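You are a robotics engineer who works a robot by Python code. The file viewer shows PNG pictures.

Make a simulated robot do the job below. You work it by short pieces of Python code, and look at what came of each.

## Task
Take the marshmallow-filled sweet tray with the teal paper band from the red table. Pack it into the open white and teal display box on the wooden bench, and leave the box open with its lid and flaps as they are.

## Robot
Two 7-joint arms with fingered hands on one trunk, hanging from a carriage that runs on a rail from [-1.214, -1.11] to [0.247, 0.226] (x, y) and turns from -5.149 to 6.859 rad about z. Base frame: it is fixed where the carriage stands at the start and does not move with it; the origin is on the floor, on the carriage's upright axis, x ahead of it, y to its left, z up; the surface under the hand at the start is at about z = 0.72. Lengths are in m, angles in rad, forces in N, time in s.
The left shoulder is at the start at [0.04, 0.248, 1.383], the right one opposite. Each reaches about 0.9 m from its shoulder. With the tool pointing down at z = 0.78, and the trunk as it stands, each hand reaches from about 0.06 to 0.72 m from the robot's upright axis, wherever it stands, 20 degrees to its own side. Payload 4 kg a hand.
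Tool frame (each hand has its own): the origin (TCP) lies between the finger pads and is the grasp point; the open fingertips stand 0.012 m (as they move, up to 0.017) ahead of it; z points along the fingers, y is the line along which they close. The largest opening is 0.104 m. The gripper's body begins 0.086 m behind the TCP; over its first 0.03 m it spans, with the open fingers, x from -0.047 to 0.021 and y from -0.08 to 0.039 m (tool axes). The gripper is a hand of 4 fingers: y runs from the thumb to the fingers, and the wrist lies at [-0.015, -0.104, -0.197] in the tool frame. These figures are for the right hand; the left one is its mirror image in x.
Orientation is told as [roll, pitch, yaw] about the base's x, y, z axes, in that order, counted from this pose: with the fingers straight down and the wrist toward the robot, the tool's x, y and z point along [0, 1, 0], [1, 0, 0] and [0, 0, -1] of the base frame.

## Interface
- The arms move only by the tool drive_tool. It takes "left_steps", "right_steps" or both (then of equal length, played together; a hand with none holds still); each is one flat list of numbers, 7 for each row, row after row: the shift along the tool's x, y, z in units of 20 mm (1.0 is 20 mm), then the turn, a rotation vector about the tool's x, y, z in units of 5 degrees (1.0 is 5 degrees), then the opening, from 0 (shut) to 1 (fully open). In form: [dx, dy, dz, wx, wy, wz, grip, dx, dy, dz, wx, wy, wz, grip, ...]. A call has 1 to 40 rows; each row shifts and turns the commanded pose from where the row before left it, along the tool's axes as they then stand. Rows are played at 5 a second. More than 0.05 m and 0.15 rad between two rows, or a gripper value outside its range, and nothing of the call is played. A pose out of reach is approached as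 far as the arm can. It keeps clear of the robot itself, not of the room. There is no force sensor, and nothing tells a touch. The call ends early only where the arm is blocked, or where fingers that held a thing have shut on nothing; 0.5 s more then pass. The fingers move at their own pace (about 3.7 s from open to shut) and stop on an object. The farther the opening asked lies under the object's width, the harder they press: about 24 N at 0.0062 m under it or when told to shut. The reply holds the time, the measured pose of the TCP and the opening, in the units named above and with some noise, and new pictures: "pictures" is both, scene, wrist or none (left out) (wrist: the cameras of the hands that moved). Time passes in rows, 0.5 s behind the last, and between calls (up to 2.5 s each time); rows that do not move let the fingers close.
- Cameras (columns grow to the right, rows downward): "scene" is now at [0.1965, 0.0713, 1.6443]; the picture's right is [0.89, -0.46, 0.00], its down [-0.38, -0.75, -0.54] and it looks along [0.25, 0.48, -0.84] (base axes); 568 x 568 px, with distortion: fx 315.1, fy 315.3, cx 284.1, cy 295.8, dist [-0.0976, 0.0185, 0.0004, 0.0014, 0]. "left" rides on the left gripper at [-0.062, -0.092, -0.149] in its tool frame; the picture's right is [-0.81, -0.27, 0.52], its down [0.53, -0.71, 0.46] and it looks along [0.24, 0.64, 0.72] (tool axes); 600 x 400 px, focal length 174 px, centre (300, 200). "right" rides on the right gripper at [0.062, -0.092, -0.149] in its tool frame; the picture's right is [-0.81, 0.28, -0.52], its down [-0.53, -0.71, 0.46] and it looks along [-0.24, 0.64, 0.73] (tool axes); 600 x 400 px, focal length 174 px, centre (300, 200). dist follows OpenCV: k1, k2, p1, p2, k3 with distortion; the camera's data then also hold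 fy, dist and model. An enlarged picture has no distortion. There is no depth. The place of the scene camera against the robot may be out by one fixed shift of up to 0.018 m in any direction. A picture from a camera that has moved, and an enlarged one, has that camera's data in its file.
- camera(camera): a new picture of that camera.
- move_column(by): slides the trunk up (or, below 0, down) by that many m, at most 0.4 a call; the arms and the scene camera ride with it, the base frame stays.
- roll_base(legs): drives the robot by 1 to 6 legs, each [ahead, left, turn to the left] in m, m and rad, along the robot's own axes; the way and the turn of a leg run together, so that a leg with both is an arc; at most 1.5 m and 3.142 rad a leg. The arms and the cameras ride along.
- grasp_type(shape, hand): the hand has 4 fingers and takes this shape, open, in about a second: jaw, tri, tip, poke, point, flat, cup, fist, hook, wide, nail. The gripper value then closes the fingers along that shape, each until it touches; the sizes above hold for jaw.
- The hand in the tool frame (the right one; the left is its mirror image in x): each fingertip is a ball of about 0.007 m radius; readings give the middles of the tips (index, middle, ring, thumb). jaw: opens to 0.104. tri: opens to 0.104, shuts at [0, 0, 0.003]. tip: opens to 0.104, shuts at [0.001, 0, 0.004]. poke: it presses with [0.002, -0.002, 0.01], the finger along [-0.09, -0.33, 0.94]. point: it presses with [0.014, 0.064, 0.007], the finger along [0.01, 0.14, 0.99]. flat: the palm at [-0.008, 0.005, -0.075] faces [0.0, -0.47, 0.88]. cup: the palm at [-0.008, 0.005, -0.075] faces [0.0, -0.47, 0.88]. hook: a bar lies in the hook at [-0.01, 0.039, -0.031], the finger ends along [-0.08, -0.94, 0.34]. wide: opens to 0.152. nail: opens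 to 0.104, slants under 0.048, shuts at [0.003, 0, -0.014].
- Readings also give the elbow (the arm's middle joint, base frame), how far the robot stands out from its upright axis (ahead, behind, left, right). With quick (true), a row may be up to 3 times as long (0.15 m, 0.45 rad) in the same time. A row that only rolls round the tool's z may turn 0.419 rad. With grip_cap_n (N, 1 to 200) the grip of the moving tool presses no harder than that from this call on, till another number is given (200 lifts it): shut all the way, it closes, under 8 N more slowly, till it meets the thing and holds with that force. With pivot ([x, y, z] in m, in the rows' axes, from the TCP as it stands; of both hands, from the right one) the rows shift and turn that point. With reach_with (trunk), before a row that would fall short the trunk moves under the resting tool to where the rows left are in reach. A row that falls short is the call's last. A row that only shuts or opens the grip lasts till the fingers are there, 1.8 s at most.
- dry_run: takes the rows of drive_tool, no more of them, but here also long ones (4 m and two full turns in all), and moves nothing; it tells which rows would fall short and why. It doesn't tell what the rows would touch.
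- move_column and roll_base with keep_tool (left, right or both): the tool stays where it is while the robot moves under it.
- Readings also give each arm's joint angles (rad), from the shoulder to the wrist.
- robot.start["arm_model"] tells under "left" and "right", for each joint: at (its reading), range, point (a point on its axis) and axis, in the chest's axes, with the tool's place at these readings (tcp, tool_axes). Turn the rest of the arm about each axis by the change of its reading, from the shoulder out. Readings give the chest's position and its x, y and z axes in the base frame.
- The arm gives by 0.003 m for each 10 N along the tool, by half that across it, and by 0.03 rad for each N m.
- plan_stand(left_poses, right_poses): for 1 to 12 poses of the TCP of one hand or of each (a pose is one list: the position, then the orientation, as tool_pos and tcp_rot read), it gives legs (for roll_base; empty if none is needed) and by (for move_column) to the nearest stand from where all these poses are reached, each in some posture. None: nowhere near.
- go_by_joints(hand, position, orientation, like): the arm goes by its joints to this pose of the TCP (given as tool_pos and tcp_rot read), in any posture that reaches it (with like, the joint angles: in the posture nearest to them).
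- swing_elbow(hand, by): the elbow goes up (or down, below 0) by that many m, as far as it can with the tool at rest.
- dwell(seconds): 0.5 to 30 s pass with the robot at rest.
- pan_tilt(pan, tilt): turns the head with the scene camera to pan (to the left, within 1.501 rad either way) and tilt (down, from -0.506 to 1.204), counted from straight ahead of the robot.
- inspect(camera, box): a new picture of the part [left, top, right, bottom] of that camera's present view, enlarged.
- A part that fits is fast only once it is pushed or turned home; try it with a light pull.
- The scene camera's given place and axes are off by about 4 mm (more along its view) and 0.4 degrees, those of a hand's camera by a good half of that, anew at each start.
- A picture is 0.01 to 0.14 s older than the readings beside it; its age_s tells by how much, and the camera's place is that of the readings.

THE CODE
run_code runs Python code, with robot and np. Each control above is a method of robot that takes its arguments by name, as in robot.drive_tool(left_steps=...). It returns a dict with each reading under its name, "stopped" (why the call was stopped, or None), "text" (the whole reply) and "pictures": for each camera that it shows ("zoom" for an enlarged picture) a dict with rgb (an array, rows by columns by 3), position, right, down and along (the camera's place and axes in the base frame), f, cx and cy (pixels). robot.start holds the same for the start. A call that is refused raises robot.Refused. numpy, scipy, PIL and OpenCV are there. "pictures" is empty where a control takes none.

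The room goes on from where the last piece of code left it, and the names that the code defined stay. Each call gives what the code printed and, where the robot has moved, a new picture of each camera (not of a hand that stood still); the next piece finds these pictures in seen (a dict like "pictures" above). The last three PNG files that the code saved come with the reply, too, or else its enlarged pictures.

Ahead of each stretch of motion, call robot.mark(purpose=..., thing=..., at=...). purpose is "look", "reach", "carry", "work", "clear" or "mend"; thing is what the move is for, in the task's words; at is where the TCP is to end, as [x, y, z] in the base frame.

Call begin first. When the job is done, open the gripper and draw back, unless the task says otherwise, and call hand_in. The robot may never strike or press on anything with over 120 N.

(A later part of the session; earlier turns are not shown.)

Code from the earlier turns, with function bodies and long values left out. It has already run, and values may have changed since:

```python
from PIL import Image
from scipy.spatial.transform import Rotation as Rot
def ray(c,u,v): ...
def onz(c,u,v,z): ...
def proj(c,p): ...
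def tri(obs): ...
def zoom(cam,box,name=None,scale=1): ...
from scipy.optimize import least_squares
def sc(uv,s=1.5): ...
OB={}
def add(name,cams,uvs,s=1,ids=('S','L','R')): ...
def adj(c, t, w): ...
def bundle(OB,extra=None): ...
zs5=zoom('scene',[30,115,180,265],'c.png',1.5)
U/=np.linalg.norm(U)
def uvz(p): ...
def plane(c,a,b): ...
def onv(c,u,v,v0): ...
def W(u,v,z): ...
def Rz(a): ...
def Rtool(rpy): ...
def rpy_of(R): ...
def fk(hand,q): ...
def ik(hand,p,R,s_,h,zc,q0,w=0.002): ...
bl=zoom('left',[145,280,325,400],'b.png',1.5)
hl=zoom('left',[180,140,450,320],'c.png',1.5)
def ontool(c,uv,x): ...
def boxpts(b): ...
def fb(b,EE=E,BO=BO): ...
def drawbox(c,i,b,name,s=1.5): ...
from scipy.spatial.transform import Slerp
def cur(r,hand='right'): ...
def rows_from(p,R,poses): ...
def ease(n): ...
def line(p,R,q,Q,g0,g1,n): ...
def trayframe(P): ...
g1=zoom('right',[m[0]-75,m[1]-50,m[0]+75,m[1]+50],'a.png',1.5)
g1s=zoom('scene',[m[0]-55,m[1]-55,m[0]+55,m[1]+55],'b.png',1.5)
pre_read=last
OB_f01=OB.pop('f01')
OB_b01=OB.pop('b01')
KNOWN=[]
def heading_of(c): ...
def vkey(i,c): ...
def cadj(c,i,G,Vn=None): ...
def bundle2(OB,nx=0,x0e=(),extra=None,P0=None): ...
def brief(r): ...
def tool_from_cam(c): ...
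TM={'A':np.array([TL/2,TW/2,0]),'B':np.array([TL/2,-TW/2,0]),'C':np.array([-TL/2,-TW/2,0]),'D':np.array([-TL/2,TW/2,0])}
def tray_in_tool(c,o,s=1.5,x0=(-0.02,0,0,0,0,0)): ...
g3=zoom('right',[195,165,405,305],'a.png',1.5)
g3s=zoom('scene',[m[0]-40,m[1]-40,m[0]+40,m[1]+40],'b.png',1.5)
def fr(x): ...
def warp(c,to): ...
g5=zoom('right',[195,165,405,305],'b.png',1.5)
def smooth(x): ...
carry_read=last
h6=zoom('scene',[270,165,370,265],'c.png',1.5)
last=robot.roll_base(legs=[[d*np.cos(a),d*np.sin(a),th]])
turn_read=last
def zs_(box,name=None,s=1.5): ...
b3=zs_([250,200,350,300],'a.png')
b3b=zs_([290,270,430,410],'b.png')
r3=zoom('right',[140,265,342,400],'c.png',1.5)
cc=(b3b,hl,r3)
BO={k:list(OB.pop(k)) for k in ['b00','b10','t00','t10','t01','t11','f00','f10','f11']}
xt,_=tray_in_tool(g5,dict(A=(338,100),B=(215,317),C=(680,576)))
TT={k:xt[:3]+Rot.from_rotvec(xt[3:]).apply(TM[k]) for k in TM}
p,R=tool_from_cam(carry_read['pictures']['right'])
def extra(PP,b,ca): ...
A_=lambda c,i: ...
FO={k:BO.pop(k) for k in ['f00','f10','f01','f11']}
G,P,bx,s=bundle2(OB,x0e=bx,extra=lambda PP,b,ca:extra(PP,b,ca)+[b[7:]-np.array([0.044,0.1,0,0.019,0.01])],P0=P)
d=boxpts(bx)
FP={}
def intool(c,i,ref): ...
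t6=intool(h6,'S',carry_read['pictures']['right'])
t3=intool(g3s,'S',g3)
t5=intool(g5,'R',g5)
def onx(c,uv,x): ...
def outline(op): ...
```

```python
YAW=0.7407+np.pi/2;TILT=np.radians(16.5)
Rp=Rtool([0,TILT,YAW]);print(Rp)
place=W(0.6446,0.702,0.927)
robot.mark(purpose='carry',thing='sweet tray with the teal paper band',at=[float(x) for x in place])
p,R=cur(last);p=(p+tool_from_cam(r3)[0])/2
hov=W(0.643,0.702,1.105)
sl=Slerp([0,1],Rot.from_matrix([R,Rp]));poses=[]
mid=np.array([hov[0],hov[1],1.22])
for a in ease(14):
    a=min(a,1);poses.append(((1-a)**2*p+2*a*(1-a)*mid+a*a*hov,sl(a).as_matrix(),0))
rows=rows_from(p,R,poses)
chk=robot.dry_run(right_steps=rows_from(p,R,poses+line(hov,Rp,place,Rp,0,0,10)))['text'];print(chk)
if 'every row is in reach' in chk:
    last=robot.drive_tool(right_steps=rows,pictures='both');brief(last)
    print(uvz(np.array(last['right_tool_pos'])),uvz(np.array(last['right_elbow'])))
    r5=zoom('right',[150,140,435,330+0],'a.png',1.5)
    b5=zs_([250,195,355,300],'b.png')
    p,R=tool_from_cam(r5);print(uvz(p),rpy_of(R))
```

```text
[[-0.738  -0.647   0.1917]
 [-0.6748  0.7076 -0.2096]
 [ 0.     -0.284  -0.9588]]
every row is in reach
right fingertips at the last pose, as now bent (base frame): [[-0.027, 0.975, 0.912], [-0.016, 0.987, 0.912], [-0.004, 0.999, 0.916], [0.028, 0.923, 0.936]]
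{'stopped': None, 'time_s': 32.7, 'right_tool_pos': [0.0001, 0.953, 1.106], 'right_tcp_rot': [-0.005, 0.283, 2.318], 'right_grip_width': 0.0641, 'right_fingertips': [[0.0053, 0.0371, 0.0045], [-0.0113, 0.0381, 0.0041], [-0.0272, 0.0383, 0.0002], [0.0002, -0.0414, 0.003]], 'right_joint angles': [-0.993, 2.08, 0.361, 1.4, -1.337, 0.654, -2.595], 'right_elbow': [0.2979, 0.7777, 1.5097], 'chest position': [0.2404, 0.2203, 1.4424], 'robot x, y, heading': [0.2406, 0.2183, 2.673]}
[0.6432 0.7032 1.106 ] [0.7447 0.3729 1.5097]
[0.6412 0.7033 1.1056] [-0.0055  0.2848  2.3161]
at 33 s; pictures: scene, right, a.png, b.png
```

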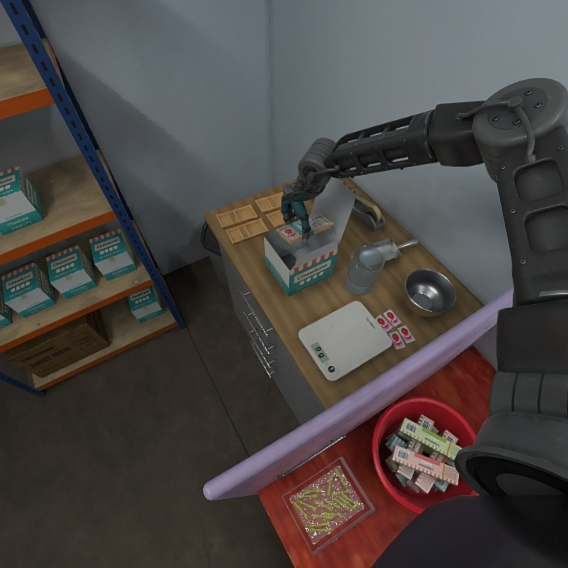

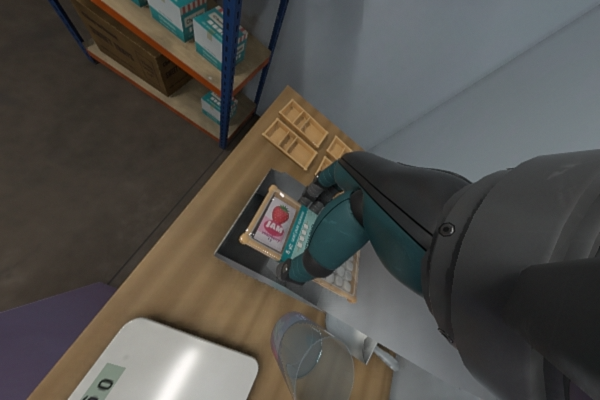

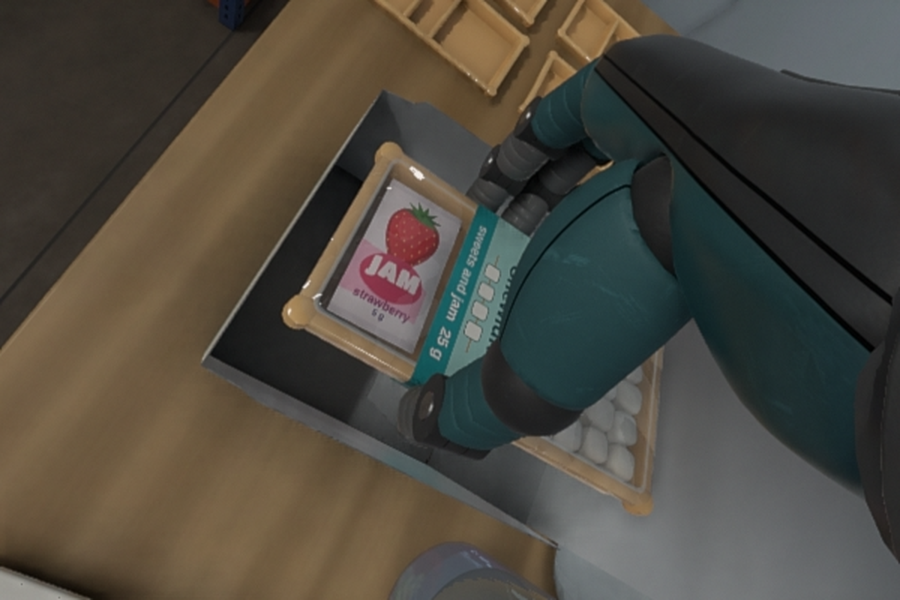

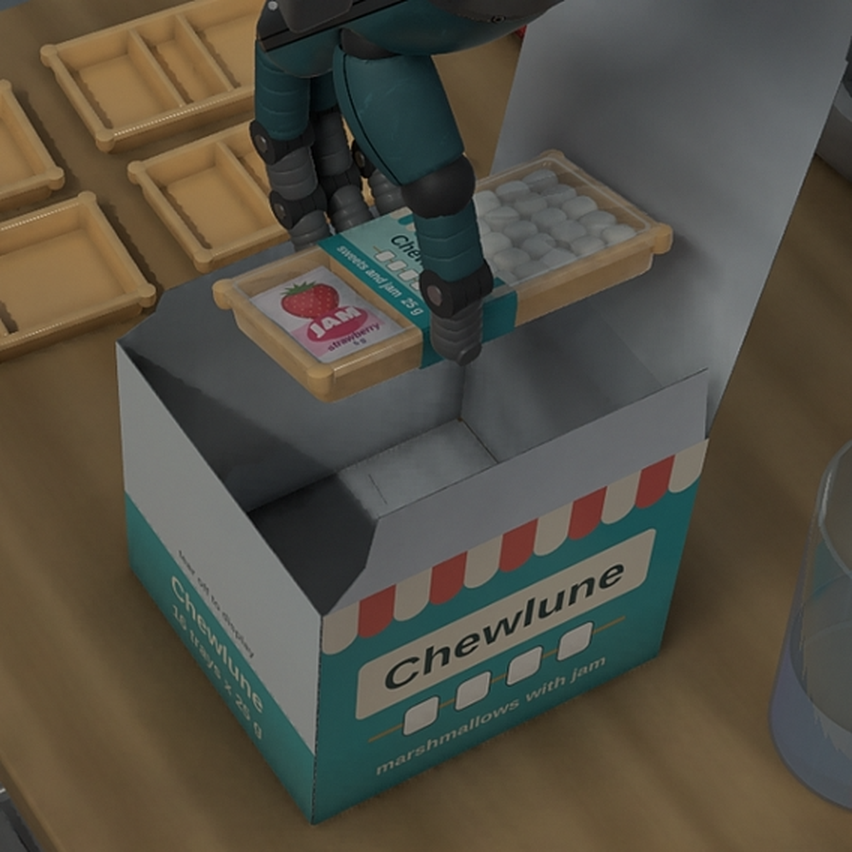

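```python
hov_read=last
r5['sig']=0.002
d=boxpts(bx);ca=cadj(r5,'R',G)
for k,uv in dict(t00=(202,361),t01=(383,90)).items(): print(k,proj(ca,d[k])*1.5,uv,uvz(onz(ca,*sc(uv),d[k][2])))
for k,uv in dict(f01=(428,102),f10=(558,547)).items(): print(k,proj(ca,FP[k])*1.5,uv,uvz(onz(ca,*sc(uv),FP[k][2])))
BO['t00'].append(('R',r5,sc((202,361))));BO['t01'].append(('R',r5,sc((383,90))))
p,R=tool_from_cam(r5)
for k,uv in dict(A=(224,291),B=(319,378),C=(659,237),D=(552,158)).items():
    KNOWN.append(('S',b5,sc(uv),p+R@TT[k],0.0015));print(k,proj(cadj(b5,'S',G),p+R@TT[k])*1.5,uv)
for k,uv in dict(b00=(314,825),b10=(660,655),t00=(323,616),t10=(710,438),t01=(117,342)).items(): BO[k].append(('S',b5,sc(uv)))
G,P,bx,s=bundle2(OB,x0e=bx,extra=lambda PP,b,ca:extra(PP,b,ca)+[b[7:]-np.array([0.044,0.1,0,0.019,0.01])],P0=P)
print({k:G[k] for k in ('S','L','R','shift')},s.cost,len(s.fun)-len(s.x));print(bx)
print(G['views'][vkey('R',r5)])
for k in TT: print(k,uvz(p+R@TT[k]))
```

```text
t00 [199.9164 374.7877] (202, 361) [0.5806 0.6476 1.0299]
t01 [381.0043  96.6119] (383, 90) [0.5817 0.7908 1.0299]
f01 [423.8753 109.4467] (428, 102) [0.6021 0.7908 1.0455]
f10 [558.8587 564.3997] (558, 547) [0.7295 0.6462 1.0726]
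A [210.1539 301.651 ] (224, 291)
B [307.1365 388.0246] (319, 378)
C [649.452  247.1077] (659, 237)
D [539.7865 171.5317] (552, 158)
{'S': array([-0.0003,  0.0083, -0.0052,  0.0013,  0.0081, -0.0078]), 'L': array([ 0.0001,  0.001 ,  0.0036, -0.0038, -0.0037,  0.0031]), 'R': array([ 0.0009, -0.0003, -0.001 , -0.0023, -0.0006, -0.0025]), 'shift': array([ 0.0006, -0.0016,  0.0037])} 116.40424295220346 240
[0.5826 0.6465 0.899  0.0007 0.1604 0.1451 0.1287 0.044  0.1    0.
 0.019  0.01  ]
Traceback (most recent call last):
  File "code36", line 14, in <module>
    print(G['views'][vkey('R',r5)])
          ~~~~~~~~~~^^^^^^^^^^^^^^
KeyError: ('R', np.float64(-0.016), np.float64(0.8749), np.float64(1.2741))
at 33 s; pictures: none, as the robot has not moved
```

```python
print('in hand',tray_in_tool(r5,dict(A=(389,154),B=(299,312),C=(639,505)))[0],xt)
BO['t00']=[o for o in BO['t00'] if o[1] is not r5];BO['t01']=[o for o in BO['t01'] if o[1] is not r5]
KNOWN[:]=[k for k in KNOWN if k[1] is not b5]
G,P,bx,s=bundle2(OB,x0e=bx,extra=lambda PP,b,ca:extra(PP,b,ca)+[b[7:]-np.array([0.044,0.1,0,0.019,0.01])],P0=P)
BP=boxpts(bx)
for k in FO: BP[k]=tri([(cadj(c,i,G),*uv) for i,c,uv in FO[k]])[0]
print(bx)
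def local(rc,ro,scam,so):
    p,R=tool_from_cam(rc);ct=intool(rc,'R',rc);cs=cadj(scam,'S',G)
    def f(x):
        p2=p+W(*x[:3]);R2=Rot.from_rotvec(W(*x[3:6])).as_matrix()@R
        r=[x[:3]/0.006,x[3:6]/0.008]
        for k,uv in ro.items(): r.append((proj(ct,R2.T@(BP[k]-p2))-sc(uv))/rc['f']/(0.003 if k[0]!='f' else 0.007))
        for k,uv in so.items(): r.append((proj(cs,p2+R2@(TT[k] if k in TT else HP[k]))-sc(uv))/scam['f']/0.0015)
        return np.concatenate(r)
    s_=least_squares(f,np.zeros(6));x=s_.x
    return p+W(*x[:3]),Rot.from_rotvec(W(*x[3:6])).as_matrix()@R,x,np.round(s_.fun[6:],1)
ro=dict(t00=(202,361),t01=(383,90),f01=(428,102),f10=(558,547));so=dict(A=(224,291),B=(319,378),C=(659,237),D=(552,158))
for a,b in ((ro,so),(ro,{}),({},so)):
    p2,R2,x,res=local(r5,a,b5,b);print(x,res,'tcp',uvz(p2),rpy_of(R2))
    print('   ',[uvz(p2+R2@TT[k]) for k in TT])
for rd in (pre_read,carry_read,turn_read,hov_read):
    t,Rr,_=fk('right',np.array(rd['right_joint angles']));Cx=np.array(rd['chest axes']).T
    print('fk-read',uvz(Cx@t+rd['chest position']-np.array(rd['right_tool_pos'])))
r5b=zoom('right',[200,235,350,335],'a.png',1.5)
b5b=zs_([260,125,380,245],'b.png')
```

```text
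in hand [-0.0191 -0.0017  0.0002  0.0067  0.0406  0.0082] [-0.0182 -0.0014 -0.0011 -0.0138  0.0259  0.0068]
[ 0.5841  0.6444  0.9015 -0.0004  0.1599  0.1448  0.1283  0.044   0.1
  0.      0.019   0.01  ]
[ 0.002  -0.003   0.0019 -0.0023 -0.0094  0.0021] [ 1.   1.2  0.4 -0.3 -0.4  0.1 -0.4  1.3  0.3  0.4  1.  -0.   1.5 -0.8
  0.6  0.3] tcp [0.6432 0.7003 1.1074] [-0.0152  0.2871  2.3155]
    [array([0.5963, 0.7308, 1.101 ]), array([0.5961, 0.6688, 1.1184]), array([0.7266, 0.6681, 1.1173]), array([0.7268, 0.7301, 1.0999])]
[ 0.0032 -0.0037  0.0021  0.0017 -0.0007  0.0025] [ 0.7  0.1 -0.2 -0.5 -0.7 -0.1 -0.5  0.8] tcp [0.6444 0.6995 1.1077] [-0.0062  0.2831  2.3184]
    [array([0.5974, 0.7301, 1.1018]), array([0.5974, 0.668 , 1.1189]), array([0.7278, 0.6673, 1.1167]), array([0.7279, 0.7294, 1.0995])]
[ 0.0022 -0.0009  0.      0.0018 -0.0024 -0.0003] [-0.4 -0.   0.2 -0.3  0.4 -0.3 -0.3  0.7] tcp [0.6434 0.7024 1.1056] [-0.008   0.2831  2.3151]
    [array([0.5965, 0.733 , 1.0996]), array([0.5963, 0.6709, 1.1167]), array([0.7267, 0.6699, 1.1147]), array([0.727 , 0.732 , 1.0976])]
fk-read [ 0.0004 -0.0003  0.0003]
fk-read [ 0.0015 -0.0002 -0.002 ]
fk-read [ 0.001   0.001  -0.0011]
fk-read [ 0.0002  0.     -0.0008]
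at 33 s; pictures: a.png, b.png
```

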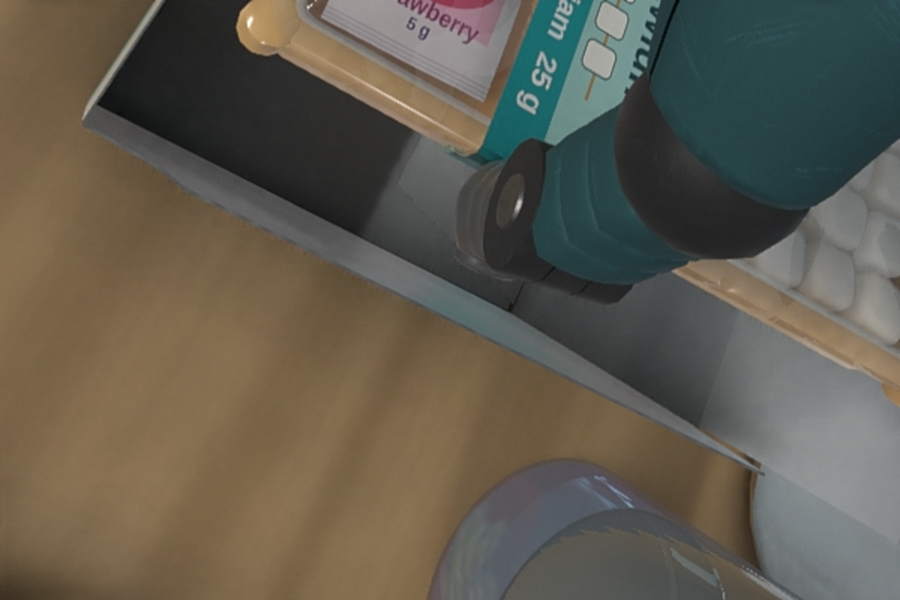

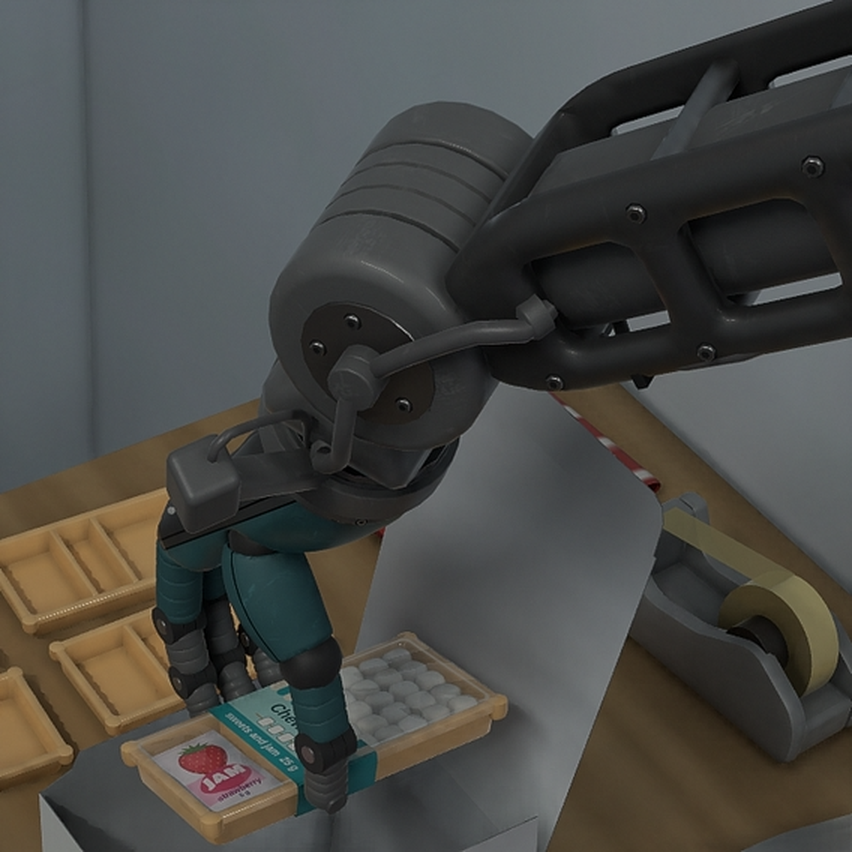

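```python
p,R=cur(last)
poses=[]
for a in ease(13):
    poses.append((p+W(0.001,0.0035,0)*smooth(a/0.2)+np.array([0,0,-0.15*a]),R,0))
last=robot.drive_tool(right_steps=rows_from(p,R,poses),pictures='both');brief(last)
print(uvz(np.array(last['right_tool_pos'])),uvz(np.array(last['right_elbow'])))
r6=zoom('right',[0,0,600,400],'a.png',1.5)
b6=zs_([250,195,355,300],'b.png')
r6b=zoom('right',[195,165,405,305],'c.png',1.5)
p,R=tool_from_cam(r6);print(uvz(p),rpy_of(R))
for k in BP: print(k,proj(cadj(r6,'R',G),BP[k])*1.5)
```

```text
{'stopped': None, 'time_s': 34.6, 'right_tool_pos': [-0.0015, 0.9554, 1.0324], 'right_tcp_rot': [0.0, 0.289, 2.309], 'right_grip_width': 0.0641, 'right_fingertips': [[0.0053, 0.0371, 0.0045], [-0.0113, 0.0381, 0.0041], [-0.0272, 0.0383, 0.0002], [0.0002, -0.0414, 0.003]], 'right_joint angles': [-1.161, 2.407, 0.021, 1.274, -0.567, 0.312, -2.991], 'right_elbow': [0.2031, 0.7567, 1.5087], 'chest position': [0.2405, 0.2203, 1.4426], 'robot x, y, heading': [0.2406, 0.2183, 2.673]}
[0.6436 0.7061 1.0324] [0.6605 0.4214 1.5087]
[0.6442 0.7047 1.0321] [-0.0043  0.2894  2.3119]
b00 [319.7125 384.0678]
t00 [315.1138 397.0069]
f00 [352.1685 429.5067]
b01 [392.7478 271.8056]
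t01 [429.5822 219.3729]
f01 [457.9572 225.9494]
b10 [449.7671 447.1957]
t10 [524.9642 495.6304]
f10 [562.1761 527.6375]
b11 [493.2734 336.9911]
t11 [570.4046 323.0548]
f11 [576.1804 313.053 ]
at 35 s; pictures: scene, right, a.png, b.png, c.png
```

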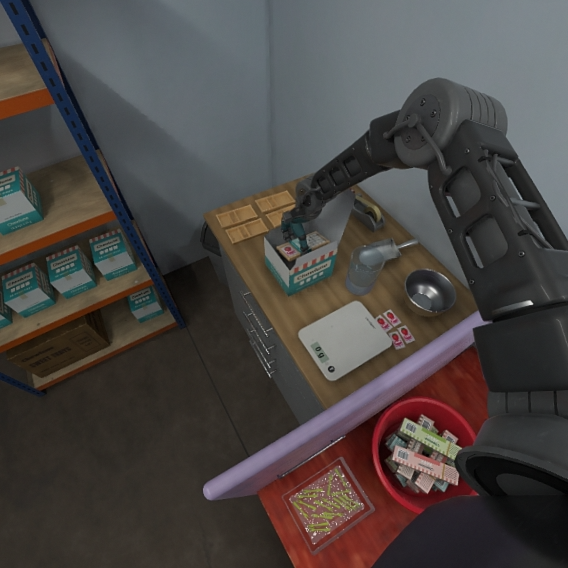

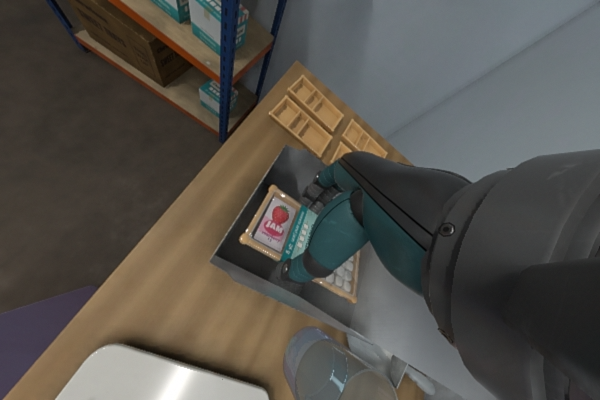

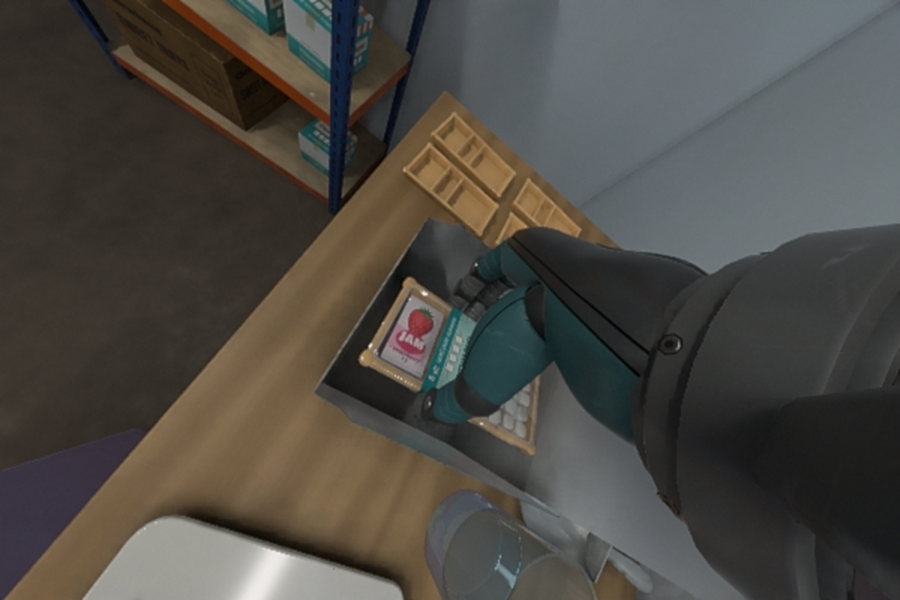

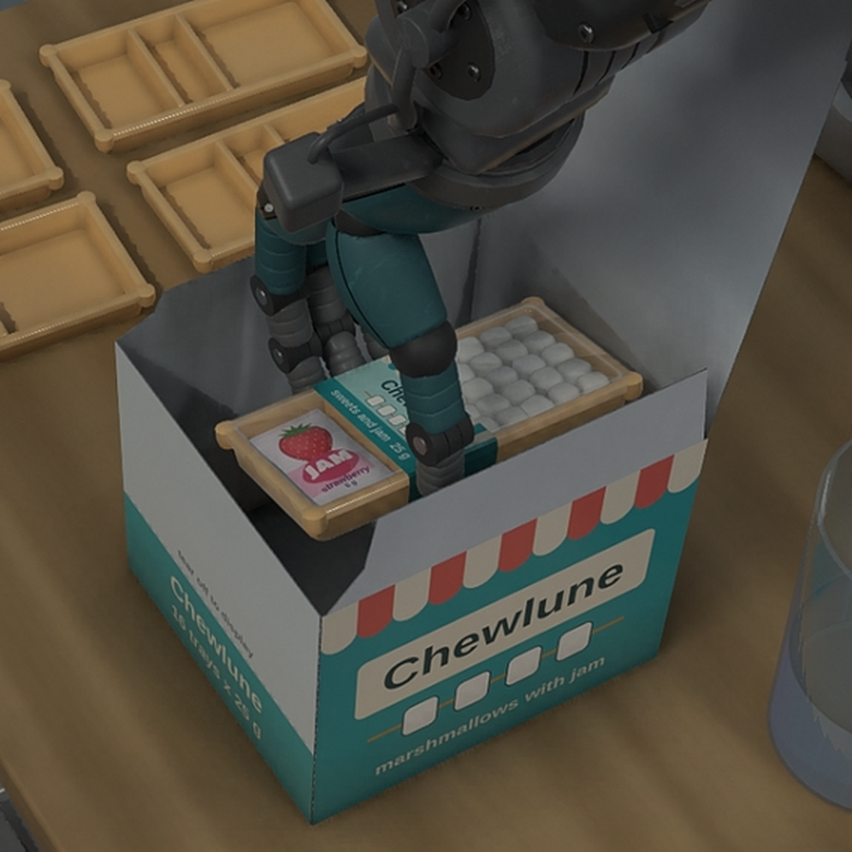

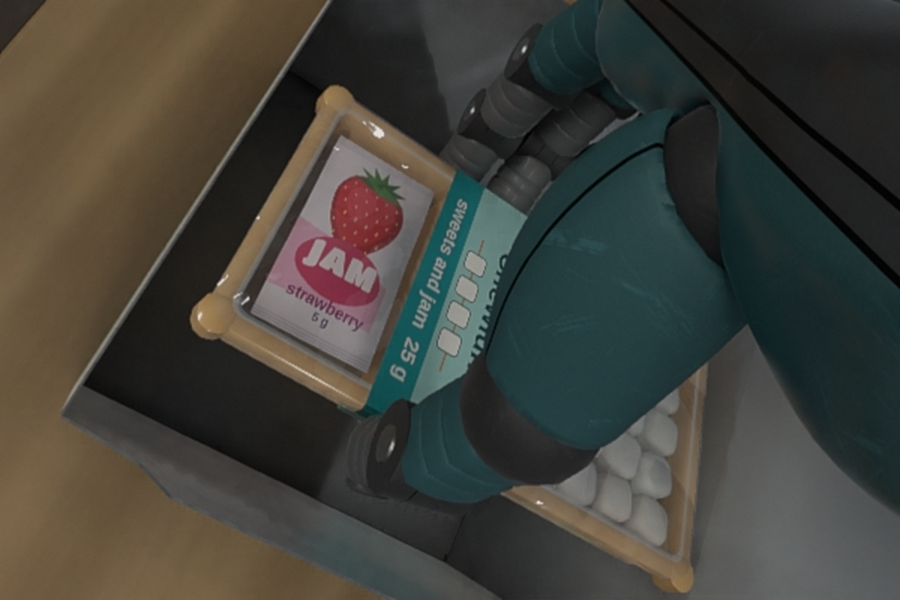

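```python
print(last['text'].split('right_elbow')[1])
r6b['sig']=0.002
p2,R2,x,res=local(r6,dict(t00=(315,391),t01=(430,217),f00=(352,420)),b6,dict(A=(227,432),B=(315,520),C=(630,382),D=(535,305)))
print(x,res,uvz(p2),rpy_of(R2))
p,R=cur(last)
chest=np.array(last['chest position']);Cx=np.array(last['chest axes']).T
def ik_el(p,R,q0,psi):
    pc=Cx.T@(p-chest);Rc=Cx.T@R
    def ang(pts):
        ax=pts[5]-pts[1];ax/=np.linalg.norm(ax);e=pts[3]-pts[1];e-=ax*(e@ax)
        up=np.array([0,0,1.])-ax*ax[2];up/=np.linalg.norm(up);rt=np.cross(ax,up);return np.arctan2(e@rt,e@up)
    def f(q):
        t,Rr,pts=fk('right',q);return np.concatenate([t-pc,0.3*Rot.from_matrix(Rr@Rc.T).as_rotvec(),[0.1*(ang(pts)-psi)]])
    s_=least_squares(f,q0);pts=fk('right',s_.x)[2]
    return s_.x,np.linalg.norm(s_.fun),uvz(Cx@pts[3]+chest),ang(fk('right',q0)[2])
q=np.array(last['right_joint angles'])
for psi in np.radians([20,35,50,65,80,95,110,125]):
    q,e,el,a0=ik_el(p,R,q,psi);print(round(np.degrees(psi)),'now',q,el,round(np.degrees(a0)))
    q2=q
    for dz in (0.03,0.06,0.09,0.108): q2,e,el,_=ik_el(p-[0,0,dz],R,q2,psi)
    print('    bottom',q2,round(e,4),el)
print(robot.dry_run(right_steps=rows_from(p,R,line(p,R,p-[0,0,0.106],R,0,0,12)))['text'])
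```

```text
: [0.2031, 0.7567, 1.5087]
right hand out of reach, approached as far as the arm can: row 7 (row 7: joint 1, 7 at its end (1 is at the shoulder); short by 0.012 m and 0.0 rad)
right joints allow a turn about the tool's z of: [0.175, 0.0]
trunk travel left (down, up): [-0.564, 0.199]
robot x, y, heading: [0.2406, 0.2183, 2.673]
stands out: [0.615, 0.098, 0.604, 0.612]
chest position: [0.2405, 0.2203, 1.4426]
chest axes: [[-0.8948, 0.4464, -0.0001], [-0.4464, -0.8948, 0.0], [-0.0001, 0.0, 1.0]]
head pan, tilt: [-0.899, 0.998]
[ 0.0014 -0.0022  0.0015 -0.0007 -0.0025  0.0071] [ 0.4  0.2 -0.2  0.7 -0.2  1.   0.4  0.7  1.2  0.1  1.7  0.1 -0.1  0.5] [0.6456 0.7024 1.0336] [-0.0069  0.2902  2.3183]
20 now [-1.1627  2.3834  0.0547  1.2752 -0.6582  0.3254 -2.928 ] [0.6682 0.4206 1.5083] 18
    bottom [-1.5848  2.3934  0.3141  0.9911 -0.5993  0.2815 -3.0199] 0.0 [0.6555 0.4311 1.4098]
35 now [-1.2044  2.2245  0.2922  1.2751 -1.1091  0.4421 -2.6742] [0.7066 0.4052 1.4882] 20
    bottom [-1.6671  2.2777  0.6016  0.9909 -1.0701  0.3708 -2.7693] 0.0 [0.684  0.417  1.3957]
50 now [-1.3319  2.0789  0.6056  1.275  -1.406   0.5846 -2.5805] [0.7375 0.3881 1.4589] 35
    bottom [-1.814   2.1853  0.9458  0.9908 -1.3908  0.4835 -2.6733] 0.0 [0.7068 0.4006 1.3751]
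65 now [-1.6048  1.9694  1.0579  1.2749 -1.631   0.7341 -2.5678] [0.759  0.3704 1.4223] 50
    bottom [-2.0262  2.1323  1.3507  0.9907 -1.6353  0.6028 -2.66  ] 0.0 [0.7221 0.3829 1.3494]
80 now [-2.0314  1.9349  1.6613  1.2748 -1.8238  0.8819 -2.6001] [0.7695 0.3534 1.381 ] 65
    bottom [-2.2688  2.1319  1.7845  0.9906 -1.8428  0.7205 -2.6926] 0.0 [0.729  0.3652 1.3202]
95 now [-2.4242  1.9952  2.2314  1.2747 -2.0031  1.0229 -2.6618] [0.7683 0.3381 1.3376] 80
    bottom [-2.4818  2.1844  2.1902  0.9905 -2.0323  0.8321 -2.7537] 0.0 [0.7269 0.3486 1.2897]
110 now [-2.6489  2.1186  2.637   1.2747 -2.1791  1.1528 -2.7457] [0.7554 0.3257 1.2953] 95
    bottom [-2.6296  2.2763  2.5353  0.9905 -2.214   0.9338 -2.8348] 0.0 [0.7162 0.3342 1.2599]
125 now [-2.7466  2.2696  2.9231  1.2747 -2.3579  1.2676 -2.8484] [0.7319 0.3171 1.2568] 110
    bottom [-2.7127  2.3918  2.8236  0.9905 -2.3934  1.0226 -2.9311] 0.0 [0.6974 0.3231 1.2328]
right hand would fall short: row 2, 3, 4, 5, 6, 7, 8, 9, 10, 11 (row 2: joint 1, 7 at its end (1 is at the shoulder); short by 0.008 m and 0.0 rad; another posture of the arm reaches the last pose; with reach_with the robot looks for a place from which the rows are in reach)
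right fingertips at the last pose, as now bent (base frame): [[-0.03, 0.976, 0.911], [-0.018, 0.988, 0.911], [-0.007, 0.999, 0.915], [0.026, 0.924, 0.935]]
at 35 s; pictures: scene
```

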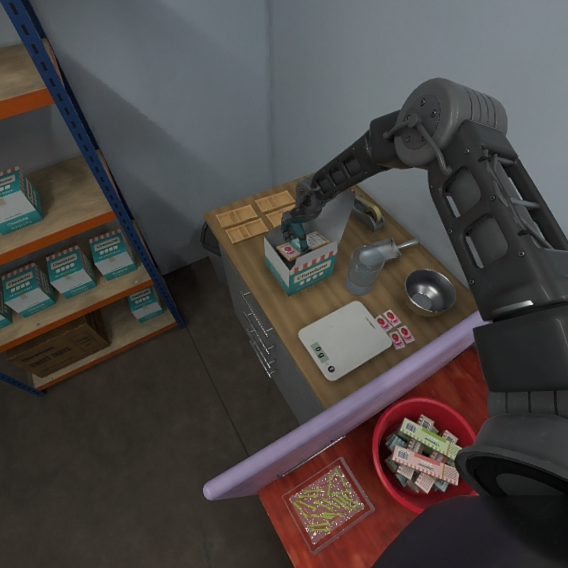

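```python
ct=intool(r6,'R',r6)
for uv in [(560,380),(590,420),(633,443),(655,495),(680,520),(700,555),(745,588),(790,598)]:
    q=onx(ct,uv,-0.012);w=uvz(p2+R2@q);print(uv,q,'v %.4f  z at bottom %.4f'%(w[1],w[2]-0.106))
_,_,pts=fk('right',np.array(last['right_joint angles']));print([uvz(Cx@x+chest) for x in pts])
sc6=dict(last['pictures']['scene']);sc6['heading']=2.679;cs=cadj(sc6,'S',G)
for uv in [(375,565),(420,512),(457,465),(490,395)]:
    print(uv,[uvz(onz(cs,*uv,z)) for z in (1.44,1.30,1.1)])
xt,_=tray_in_tool(r6b,dict(A=(335,99),B=(213,318),C=(677,577)));print(xt)
Rt=Rot.from_rotvec(xt[3:])
for k in TM: print(k,uvz(p2+R2@(xt[:3]+Rt.apply(TM[k]*[0.97,0.94,1]+[0,0,0.0128]))))
print(bx[2])
```

```text
(560, 380) [-0.012  -0.0369 -0.0858] v 0.6917  z at bottom 1.0205
(590, 420) [-0.012  -0.0535 -0.0973] v 0.6791  z at bottom 1.0363
(633, 443) [-0.012  -0.0609 -0.1092] v 0.6755  z at bottom 1.0498
(655, 495) [-0.012  -0.0721 -0.1122] v 0.6656  z at bottom 1.0558
(680, 520) [-0.012  -0.0761 -0.1161] v 0.6629  z at bottom 1.0607
(700, 555) [-0.012  -0.081  -0.1181] v 0.6587  z at bottom 1.0640
(745, 588) [-0.012  -0.0841 -0.1234] v 0.6573  z at bottom 1.0699
(790, 598) [-0.012  -0.0839 -0.1285] v 0.6589  z at bottom 1.0748
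[array([0.4765, 0.101 , 1.4426]), array([0.5435, 0.1268, 1.4426]), array([0.5806, 0.212 , 1.4713]), array([0.6622, 0.4226, 1.5104]), array([0.67  , 0.5145, 1.439 ]), array([0.6595, 0.6622, 1.2514]), array([0.6596, 0.6815, 1.1998])]
(375, 565) [array([0.335 , 0.1374, 1.44  ]), array([0.352, 0.099, 1.3  ]), array([0.3762, 0.0442, 1.1   ])]
(420, 512) [array([0.3831, 0.1452, 1.44  ]), array([0.4252, 0.111 , 1.3   ]), array([0.4854, 0.0621, 1.1   ])]
(457, 465) [array([0.4299, 0.1534, 1.44  ]), array([0.4965, 0.1235, 1.3   ]), array([0.5918, 0.0806, 1.1   ])]
(490, 395) [array([0.4968, 0.1774, 1.44  ]), array([0.5985, 0.1599, 1.3   ]), array([0.7437, 0.135 , 1.1   ])]
[-0.0174 -0.0013 -0.002   0.0016  0.0456  0.001 ]
A [0.5991 0.7276 1.0174]
B [0.5994 0.6696 1.0348]
C [0.7259 0.6689 1.0302]
D [0.7255 0.7269 1.0127]
0.9015226389159231
at 35 s; pictures: none, as the robot has not moved
```

```python
last=robot.move_column(by=-0.108);brief(last);print(last['text'].split('right_elbow')[1])
r7=zoom('right',[0,0,600,400],'a.png',1.5)
b7=zs_([245,175,365,295],'b.png')
r7b=zoom('right',[195,165,405,305],'c.png',1.5)
p,R=tool_from_cam(r7);print(uvz(p),rpy_of(R))
for k in BP: print(k,proj(cadj(r7,'R',G),BP[k])*1.5,proj(cadj(b7,'S',G),BP[k])*1.5)
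```

```text
{'stopped': None, 'time_s': 36.4, 'right_tool_pos': [-0.0021, 0.9543, 0.9251], 'right_tcp_rot': [0.0, 0.289, 2.31], 'right_grip_width': 0.0641, 'right_fingertips': [[0.0053, 0.0371, 0.0045], [-0.0113, 0.0381, 0.0041], [-0.0272, 0.0383, 0.0002], [0.0002, -0.0414, 0.003]], 'right_joint angles': [-1.157, 2.409, 0.017, 1.279, -0.567, 0.311, -2.99], 'right_elbow': [0.2025, 0.7567, 1.4032], 'chest position': [0.2406, 0.2193, 1.3343], 'robot x, y, heading': [0.2406, 0.2183, 2.673]}
: [0.2025, 0.7567, 1.4032]
trunk travel left (down, up): [-0.456, 0.307]
robot x, y, heading: [0.2406, 0.2183, 2.673]
stands out: [0.615, 0.097, 0.604, 0.611]
chest position: [0.2406, 0.2193, 1.3343]
chest axes: [[-0.8948, 0.4464, 0.0], [-0.4464, -0.8948, 0.0], [0.0, 0.0, 1.0]]
head pan, tilt: [-0.899, 0.998]
[0.643  0.705  0.9244] [-0.0034  0.2884  2.3143]
b00 [317.5899 394.8336] [315.7953 714.6124]
t00 [299.9409 453.8462] [325.4094 493.7057]
f00 [489.4512 734.7435] [382.3219 389.0939]
b01 [422.2973 232.5786] [140.8993 477.3853]
t01 [520.356   95.4223] [126.886  243.3969]
f01 [582.4944  97.5847] [172.5463 194.8453]
b10 [508.1878 485.6243] [645.2069 560.0787]
t10 [733.4353 631.224 ] [698.4798 330.8495]
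f10 [1012.2725  834.7059] [700.447  253.8094]
b11 [554.3723 327.2782] [455.8528 344.3693]
t11 [725.6764 297.0161] [481.5771 106.0419]
f11 [746.4177 278.3848] [462.6885  82.0635]
at 36 s; pictures: scene, right, left, a.png, b.png, c.png
```

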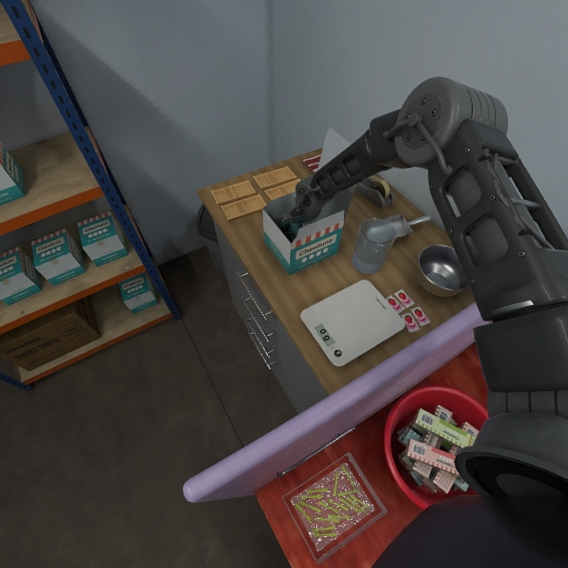

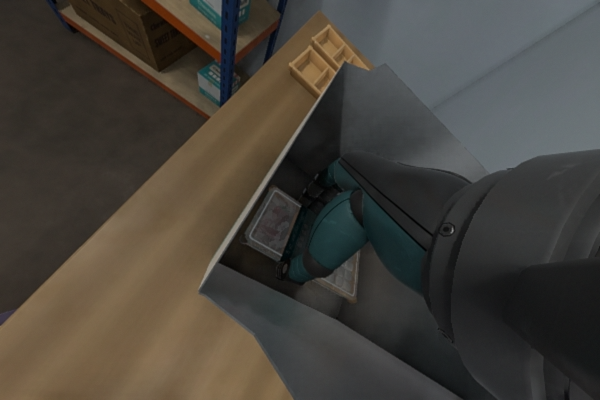

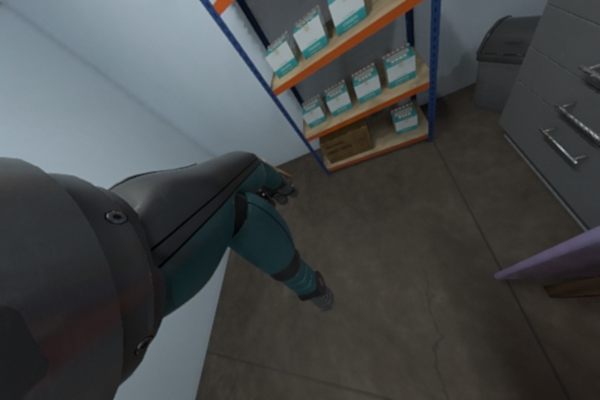

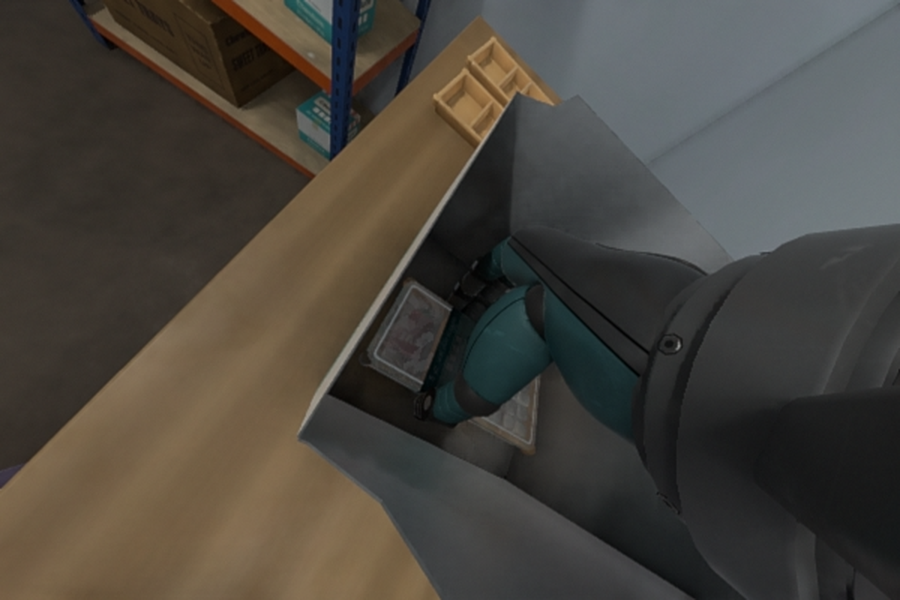

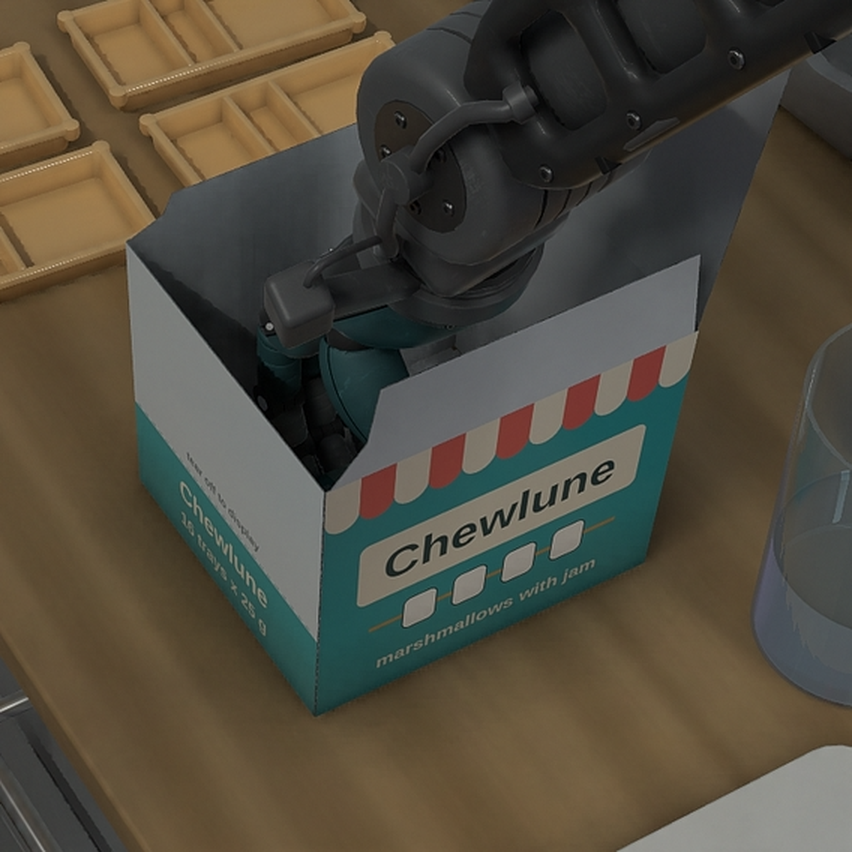

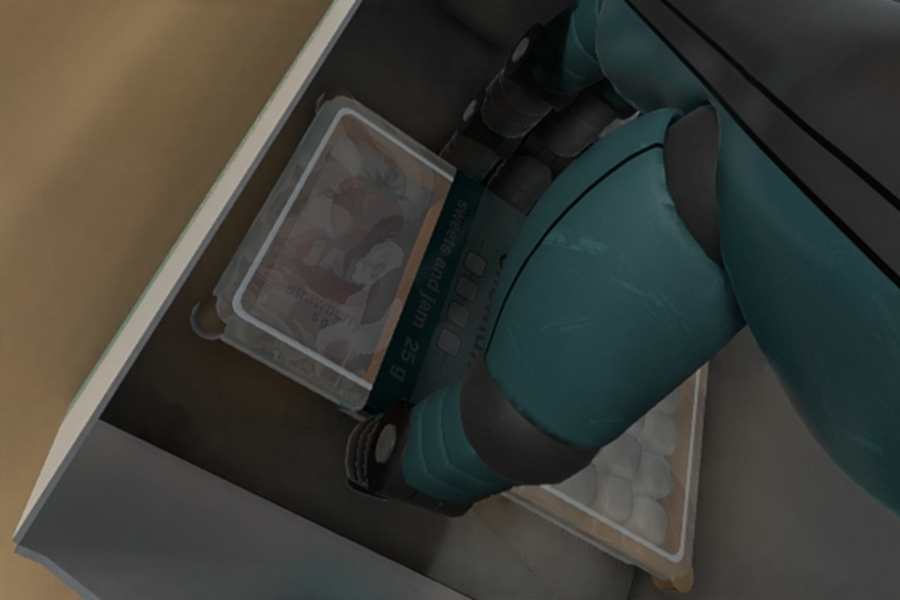

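```python
p2,R2,x,res=local(r7,dict(t00=(298,439),t01=(518,92),f01=(579,96)),b7,{})
print(x,res,uvz(p2),rpy_of(R2))
for k in TM: print(k,uvz(p2+R2@(xt[:3]+Rt.apply(TM[k]*[0.97,0.94,1]+[0,0,0.0128]))))
print('tips',[uvz(p2+R2@np.array(t)) for t in last['right_fingertips']])
ct=intool(r7,'R',r7)
def wray(uv):
    o,d=ray(ct,*sc(uv));return uvz(p2+R2@o),uvz(R2@d)
for uv in [(381,502),(440,599)]:
    o,d=wray(uv);print('flap',uv,[o+d*(z-o[2])/d[2] for z in (1.045,1.06)])
o,d=wray((508,476));print('floor edge',o+d*(0.7425-o[0])/d[0])
p,R=cur(last)
for deg in (2,3,4):
    Q=Rot.from_rotvec(U*np.radians(deg)).as_matrix()
    piv=p+R@np.array([0,0.030,0.011]);pn=piv+Q@(p-piv);Rn=Q@R
    print(deg,rpy_of(Rn),robot.dry_run(right_steps=rows_from(p,R,line(p,R,pn,Rn,0,0,3)))['text'].split('\n')[0], 'cuff',uvz(pn+(p2-p)+Rn@np.array([-0.012,-0.084,-0.1234])))
im=np.clip(255*(r7['rgb']/255.)**0.55,0,255).astype(np.uint8);Image.fromarray(im[100:400,170:500]).resize((990,900),Image.LANCZOS).save('a.png')
```

```text
[ 0.002  -0.0019  0.0009 -0.0003 -0.0019  0.0017] [ 0.   0.  -0.1  0.4  0.1 -0.9] [0.645  0.7031 0.9253] [-0.0054  0.2887  2.3155]
A [0.5985 0.7284 0.9092]
B [0.5987 0.6704 0.9265]
C [0.7252 0.6693 0.9217]
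D [0.725  0.7273 0.9044]
tips [array([0.6396, 0.7373, 0.9104]), array([0.6562, 0.7385, 0.9106]), array([0.672 , 0.7399, 0.9143]), array([0.645 , 0.6626, 0.9342])]
flap (381, 502) [array([0.6004, 0.6441, 1.045 ]), array([0.5946, 0.6484, 1.06  ])]
flap (440, 599) [array([0.6174, 0.6348, 1.045 ]), array([0.6066, 0.6418, 1.06  ])]
floor edge [0.7425 0.6487 0.9033]
2 [0.0001 0.2541 2.31  ] every row is in reach cuff [0.6569 0.6521 1.0649]
3 [0.0001 0.2366 2.31  ] every row is in reach cuff [0.6569 0.6494 1.0636]
4 [0.0001 0.2192 2.31  ] every row is in reach cuff [0.6569 0.6466 1.0622]
at 36 s; pictures: scene, a.png
```

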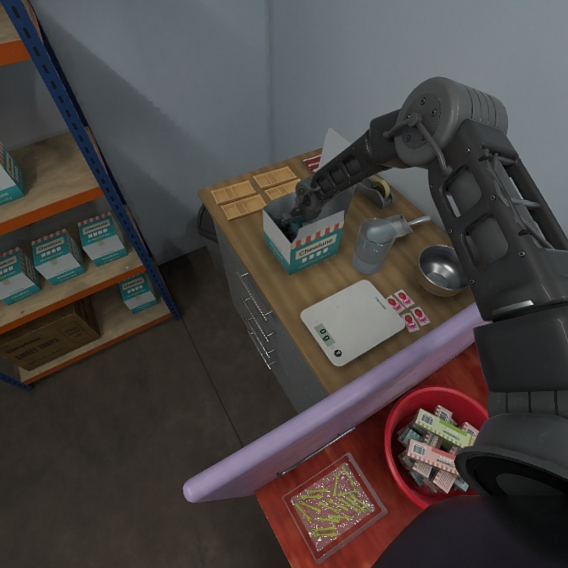

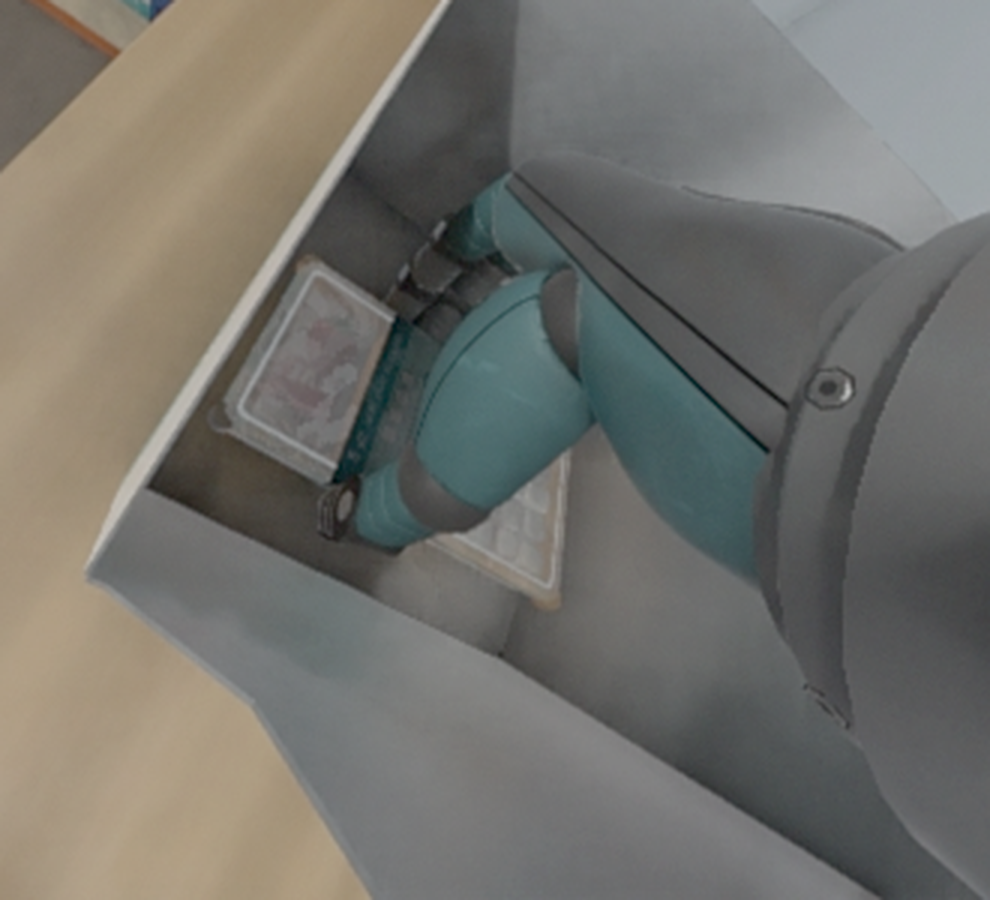

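```python
p,R=cur(last)
robot.mark(purpose='clear',thing='sweet tray with the teal paper band',at=[float(p[0]),float(p[1]),float(p[2]+0.26)])
last=robot.drive_tool(right_steps=[0,0,0,0,0,0,0.75],pictures='both');brief(last)
r8=zoom('right',[165,130,435,310+0]);r8=zoom('right',[165,150,435,330])
def bright(z,name,g=0.6): Image.fromarray(np.clip(255*(z['rgb']/255.)**g,0,255).astype(np.uint8)).resize((int(z['rgb'].shape[1]*1.5),int(z['rgb'].shape[0]*1.5)),Image.LANCZOS).save(name)
bright(r8,'a.png')
b8=zs_([245,175,365,295],'b.png')
p,R=tool_from_cam(r8);print(uvz(p),rpy_of(R))
```

```text
{'stopped': None, 'time_s': 37.4, 'right_tool_pos': [-0.0019, 0.9543, 0.9247], 'right_tcp_rot': [0.0, 0.289, 2.31], 'right_grip_width': 0.0788, 'right_fingertips': [[0.0058, 0.0464, 0.0038], [-0.0102, 0.0458, 0.0038], [-0.0273, 0.0454, 0.0001], [0.0001, -0.0473, 0.0042]], 'right_joint angles': [-1.159, 2.409, 0.019, 1.278, -0.565, 0.311, -2.99], 'right_elbow': [0.2025, 0.7567, 1.4032], 'chest position': [0.2407, 0.2193, 1.3343], 'robot x, y, heading': [0.2406, 0.2183, 2.673]}
[0.6431 0.705  0.924 ] [-0.0036  0.2886  2.314 ]
at 37 s; pictures: scene, right, a.png, b.png
```

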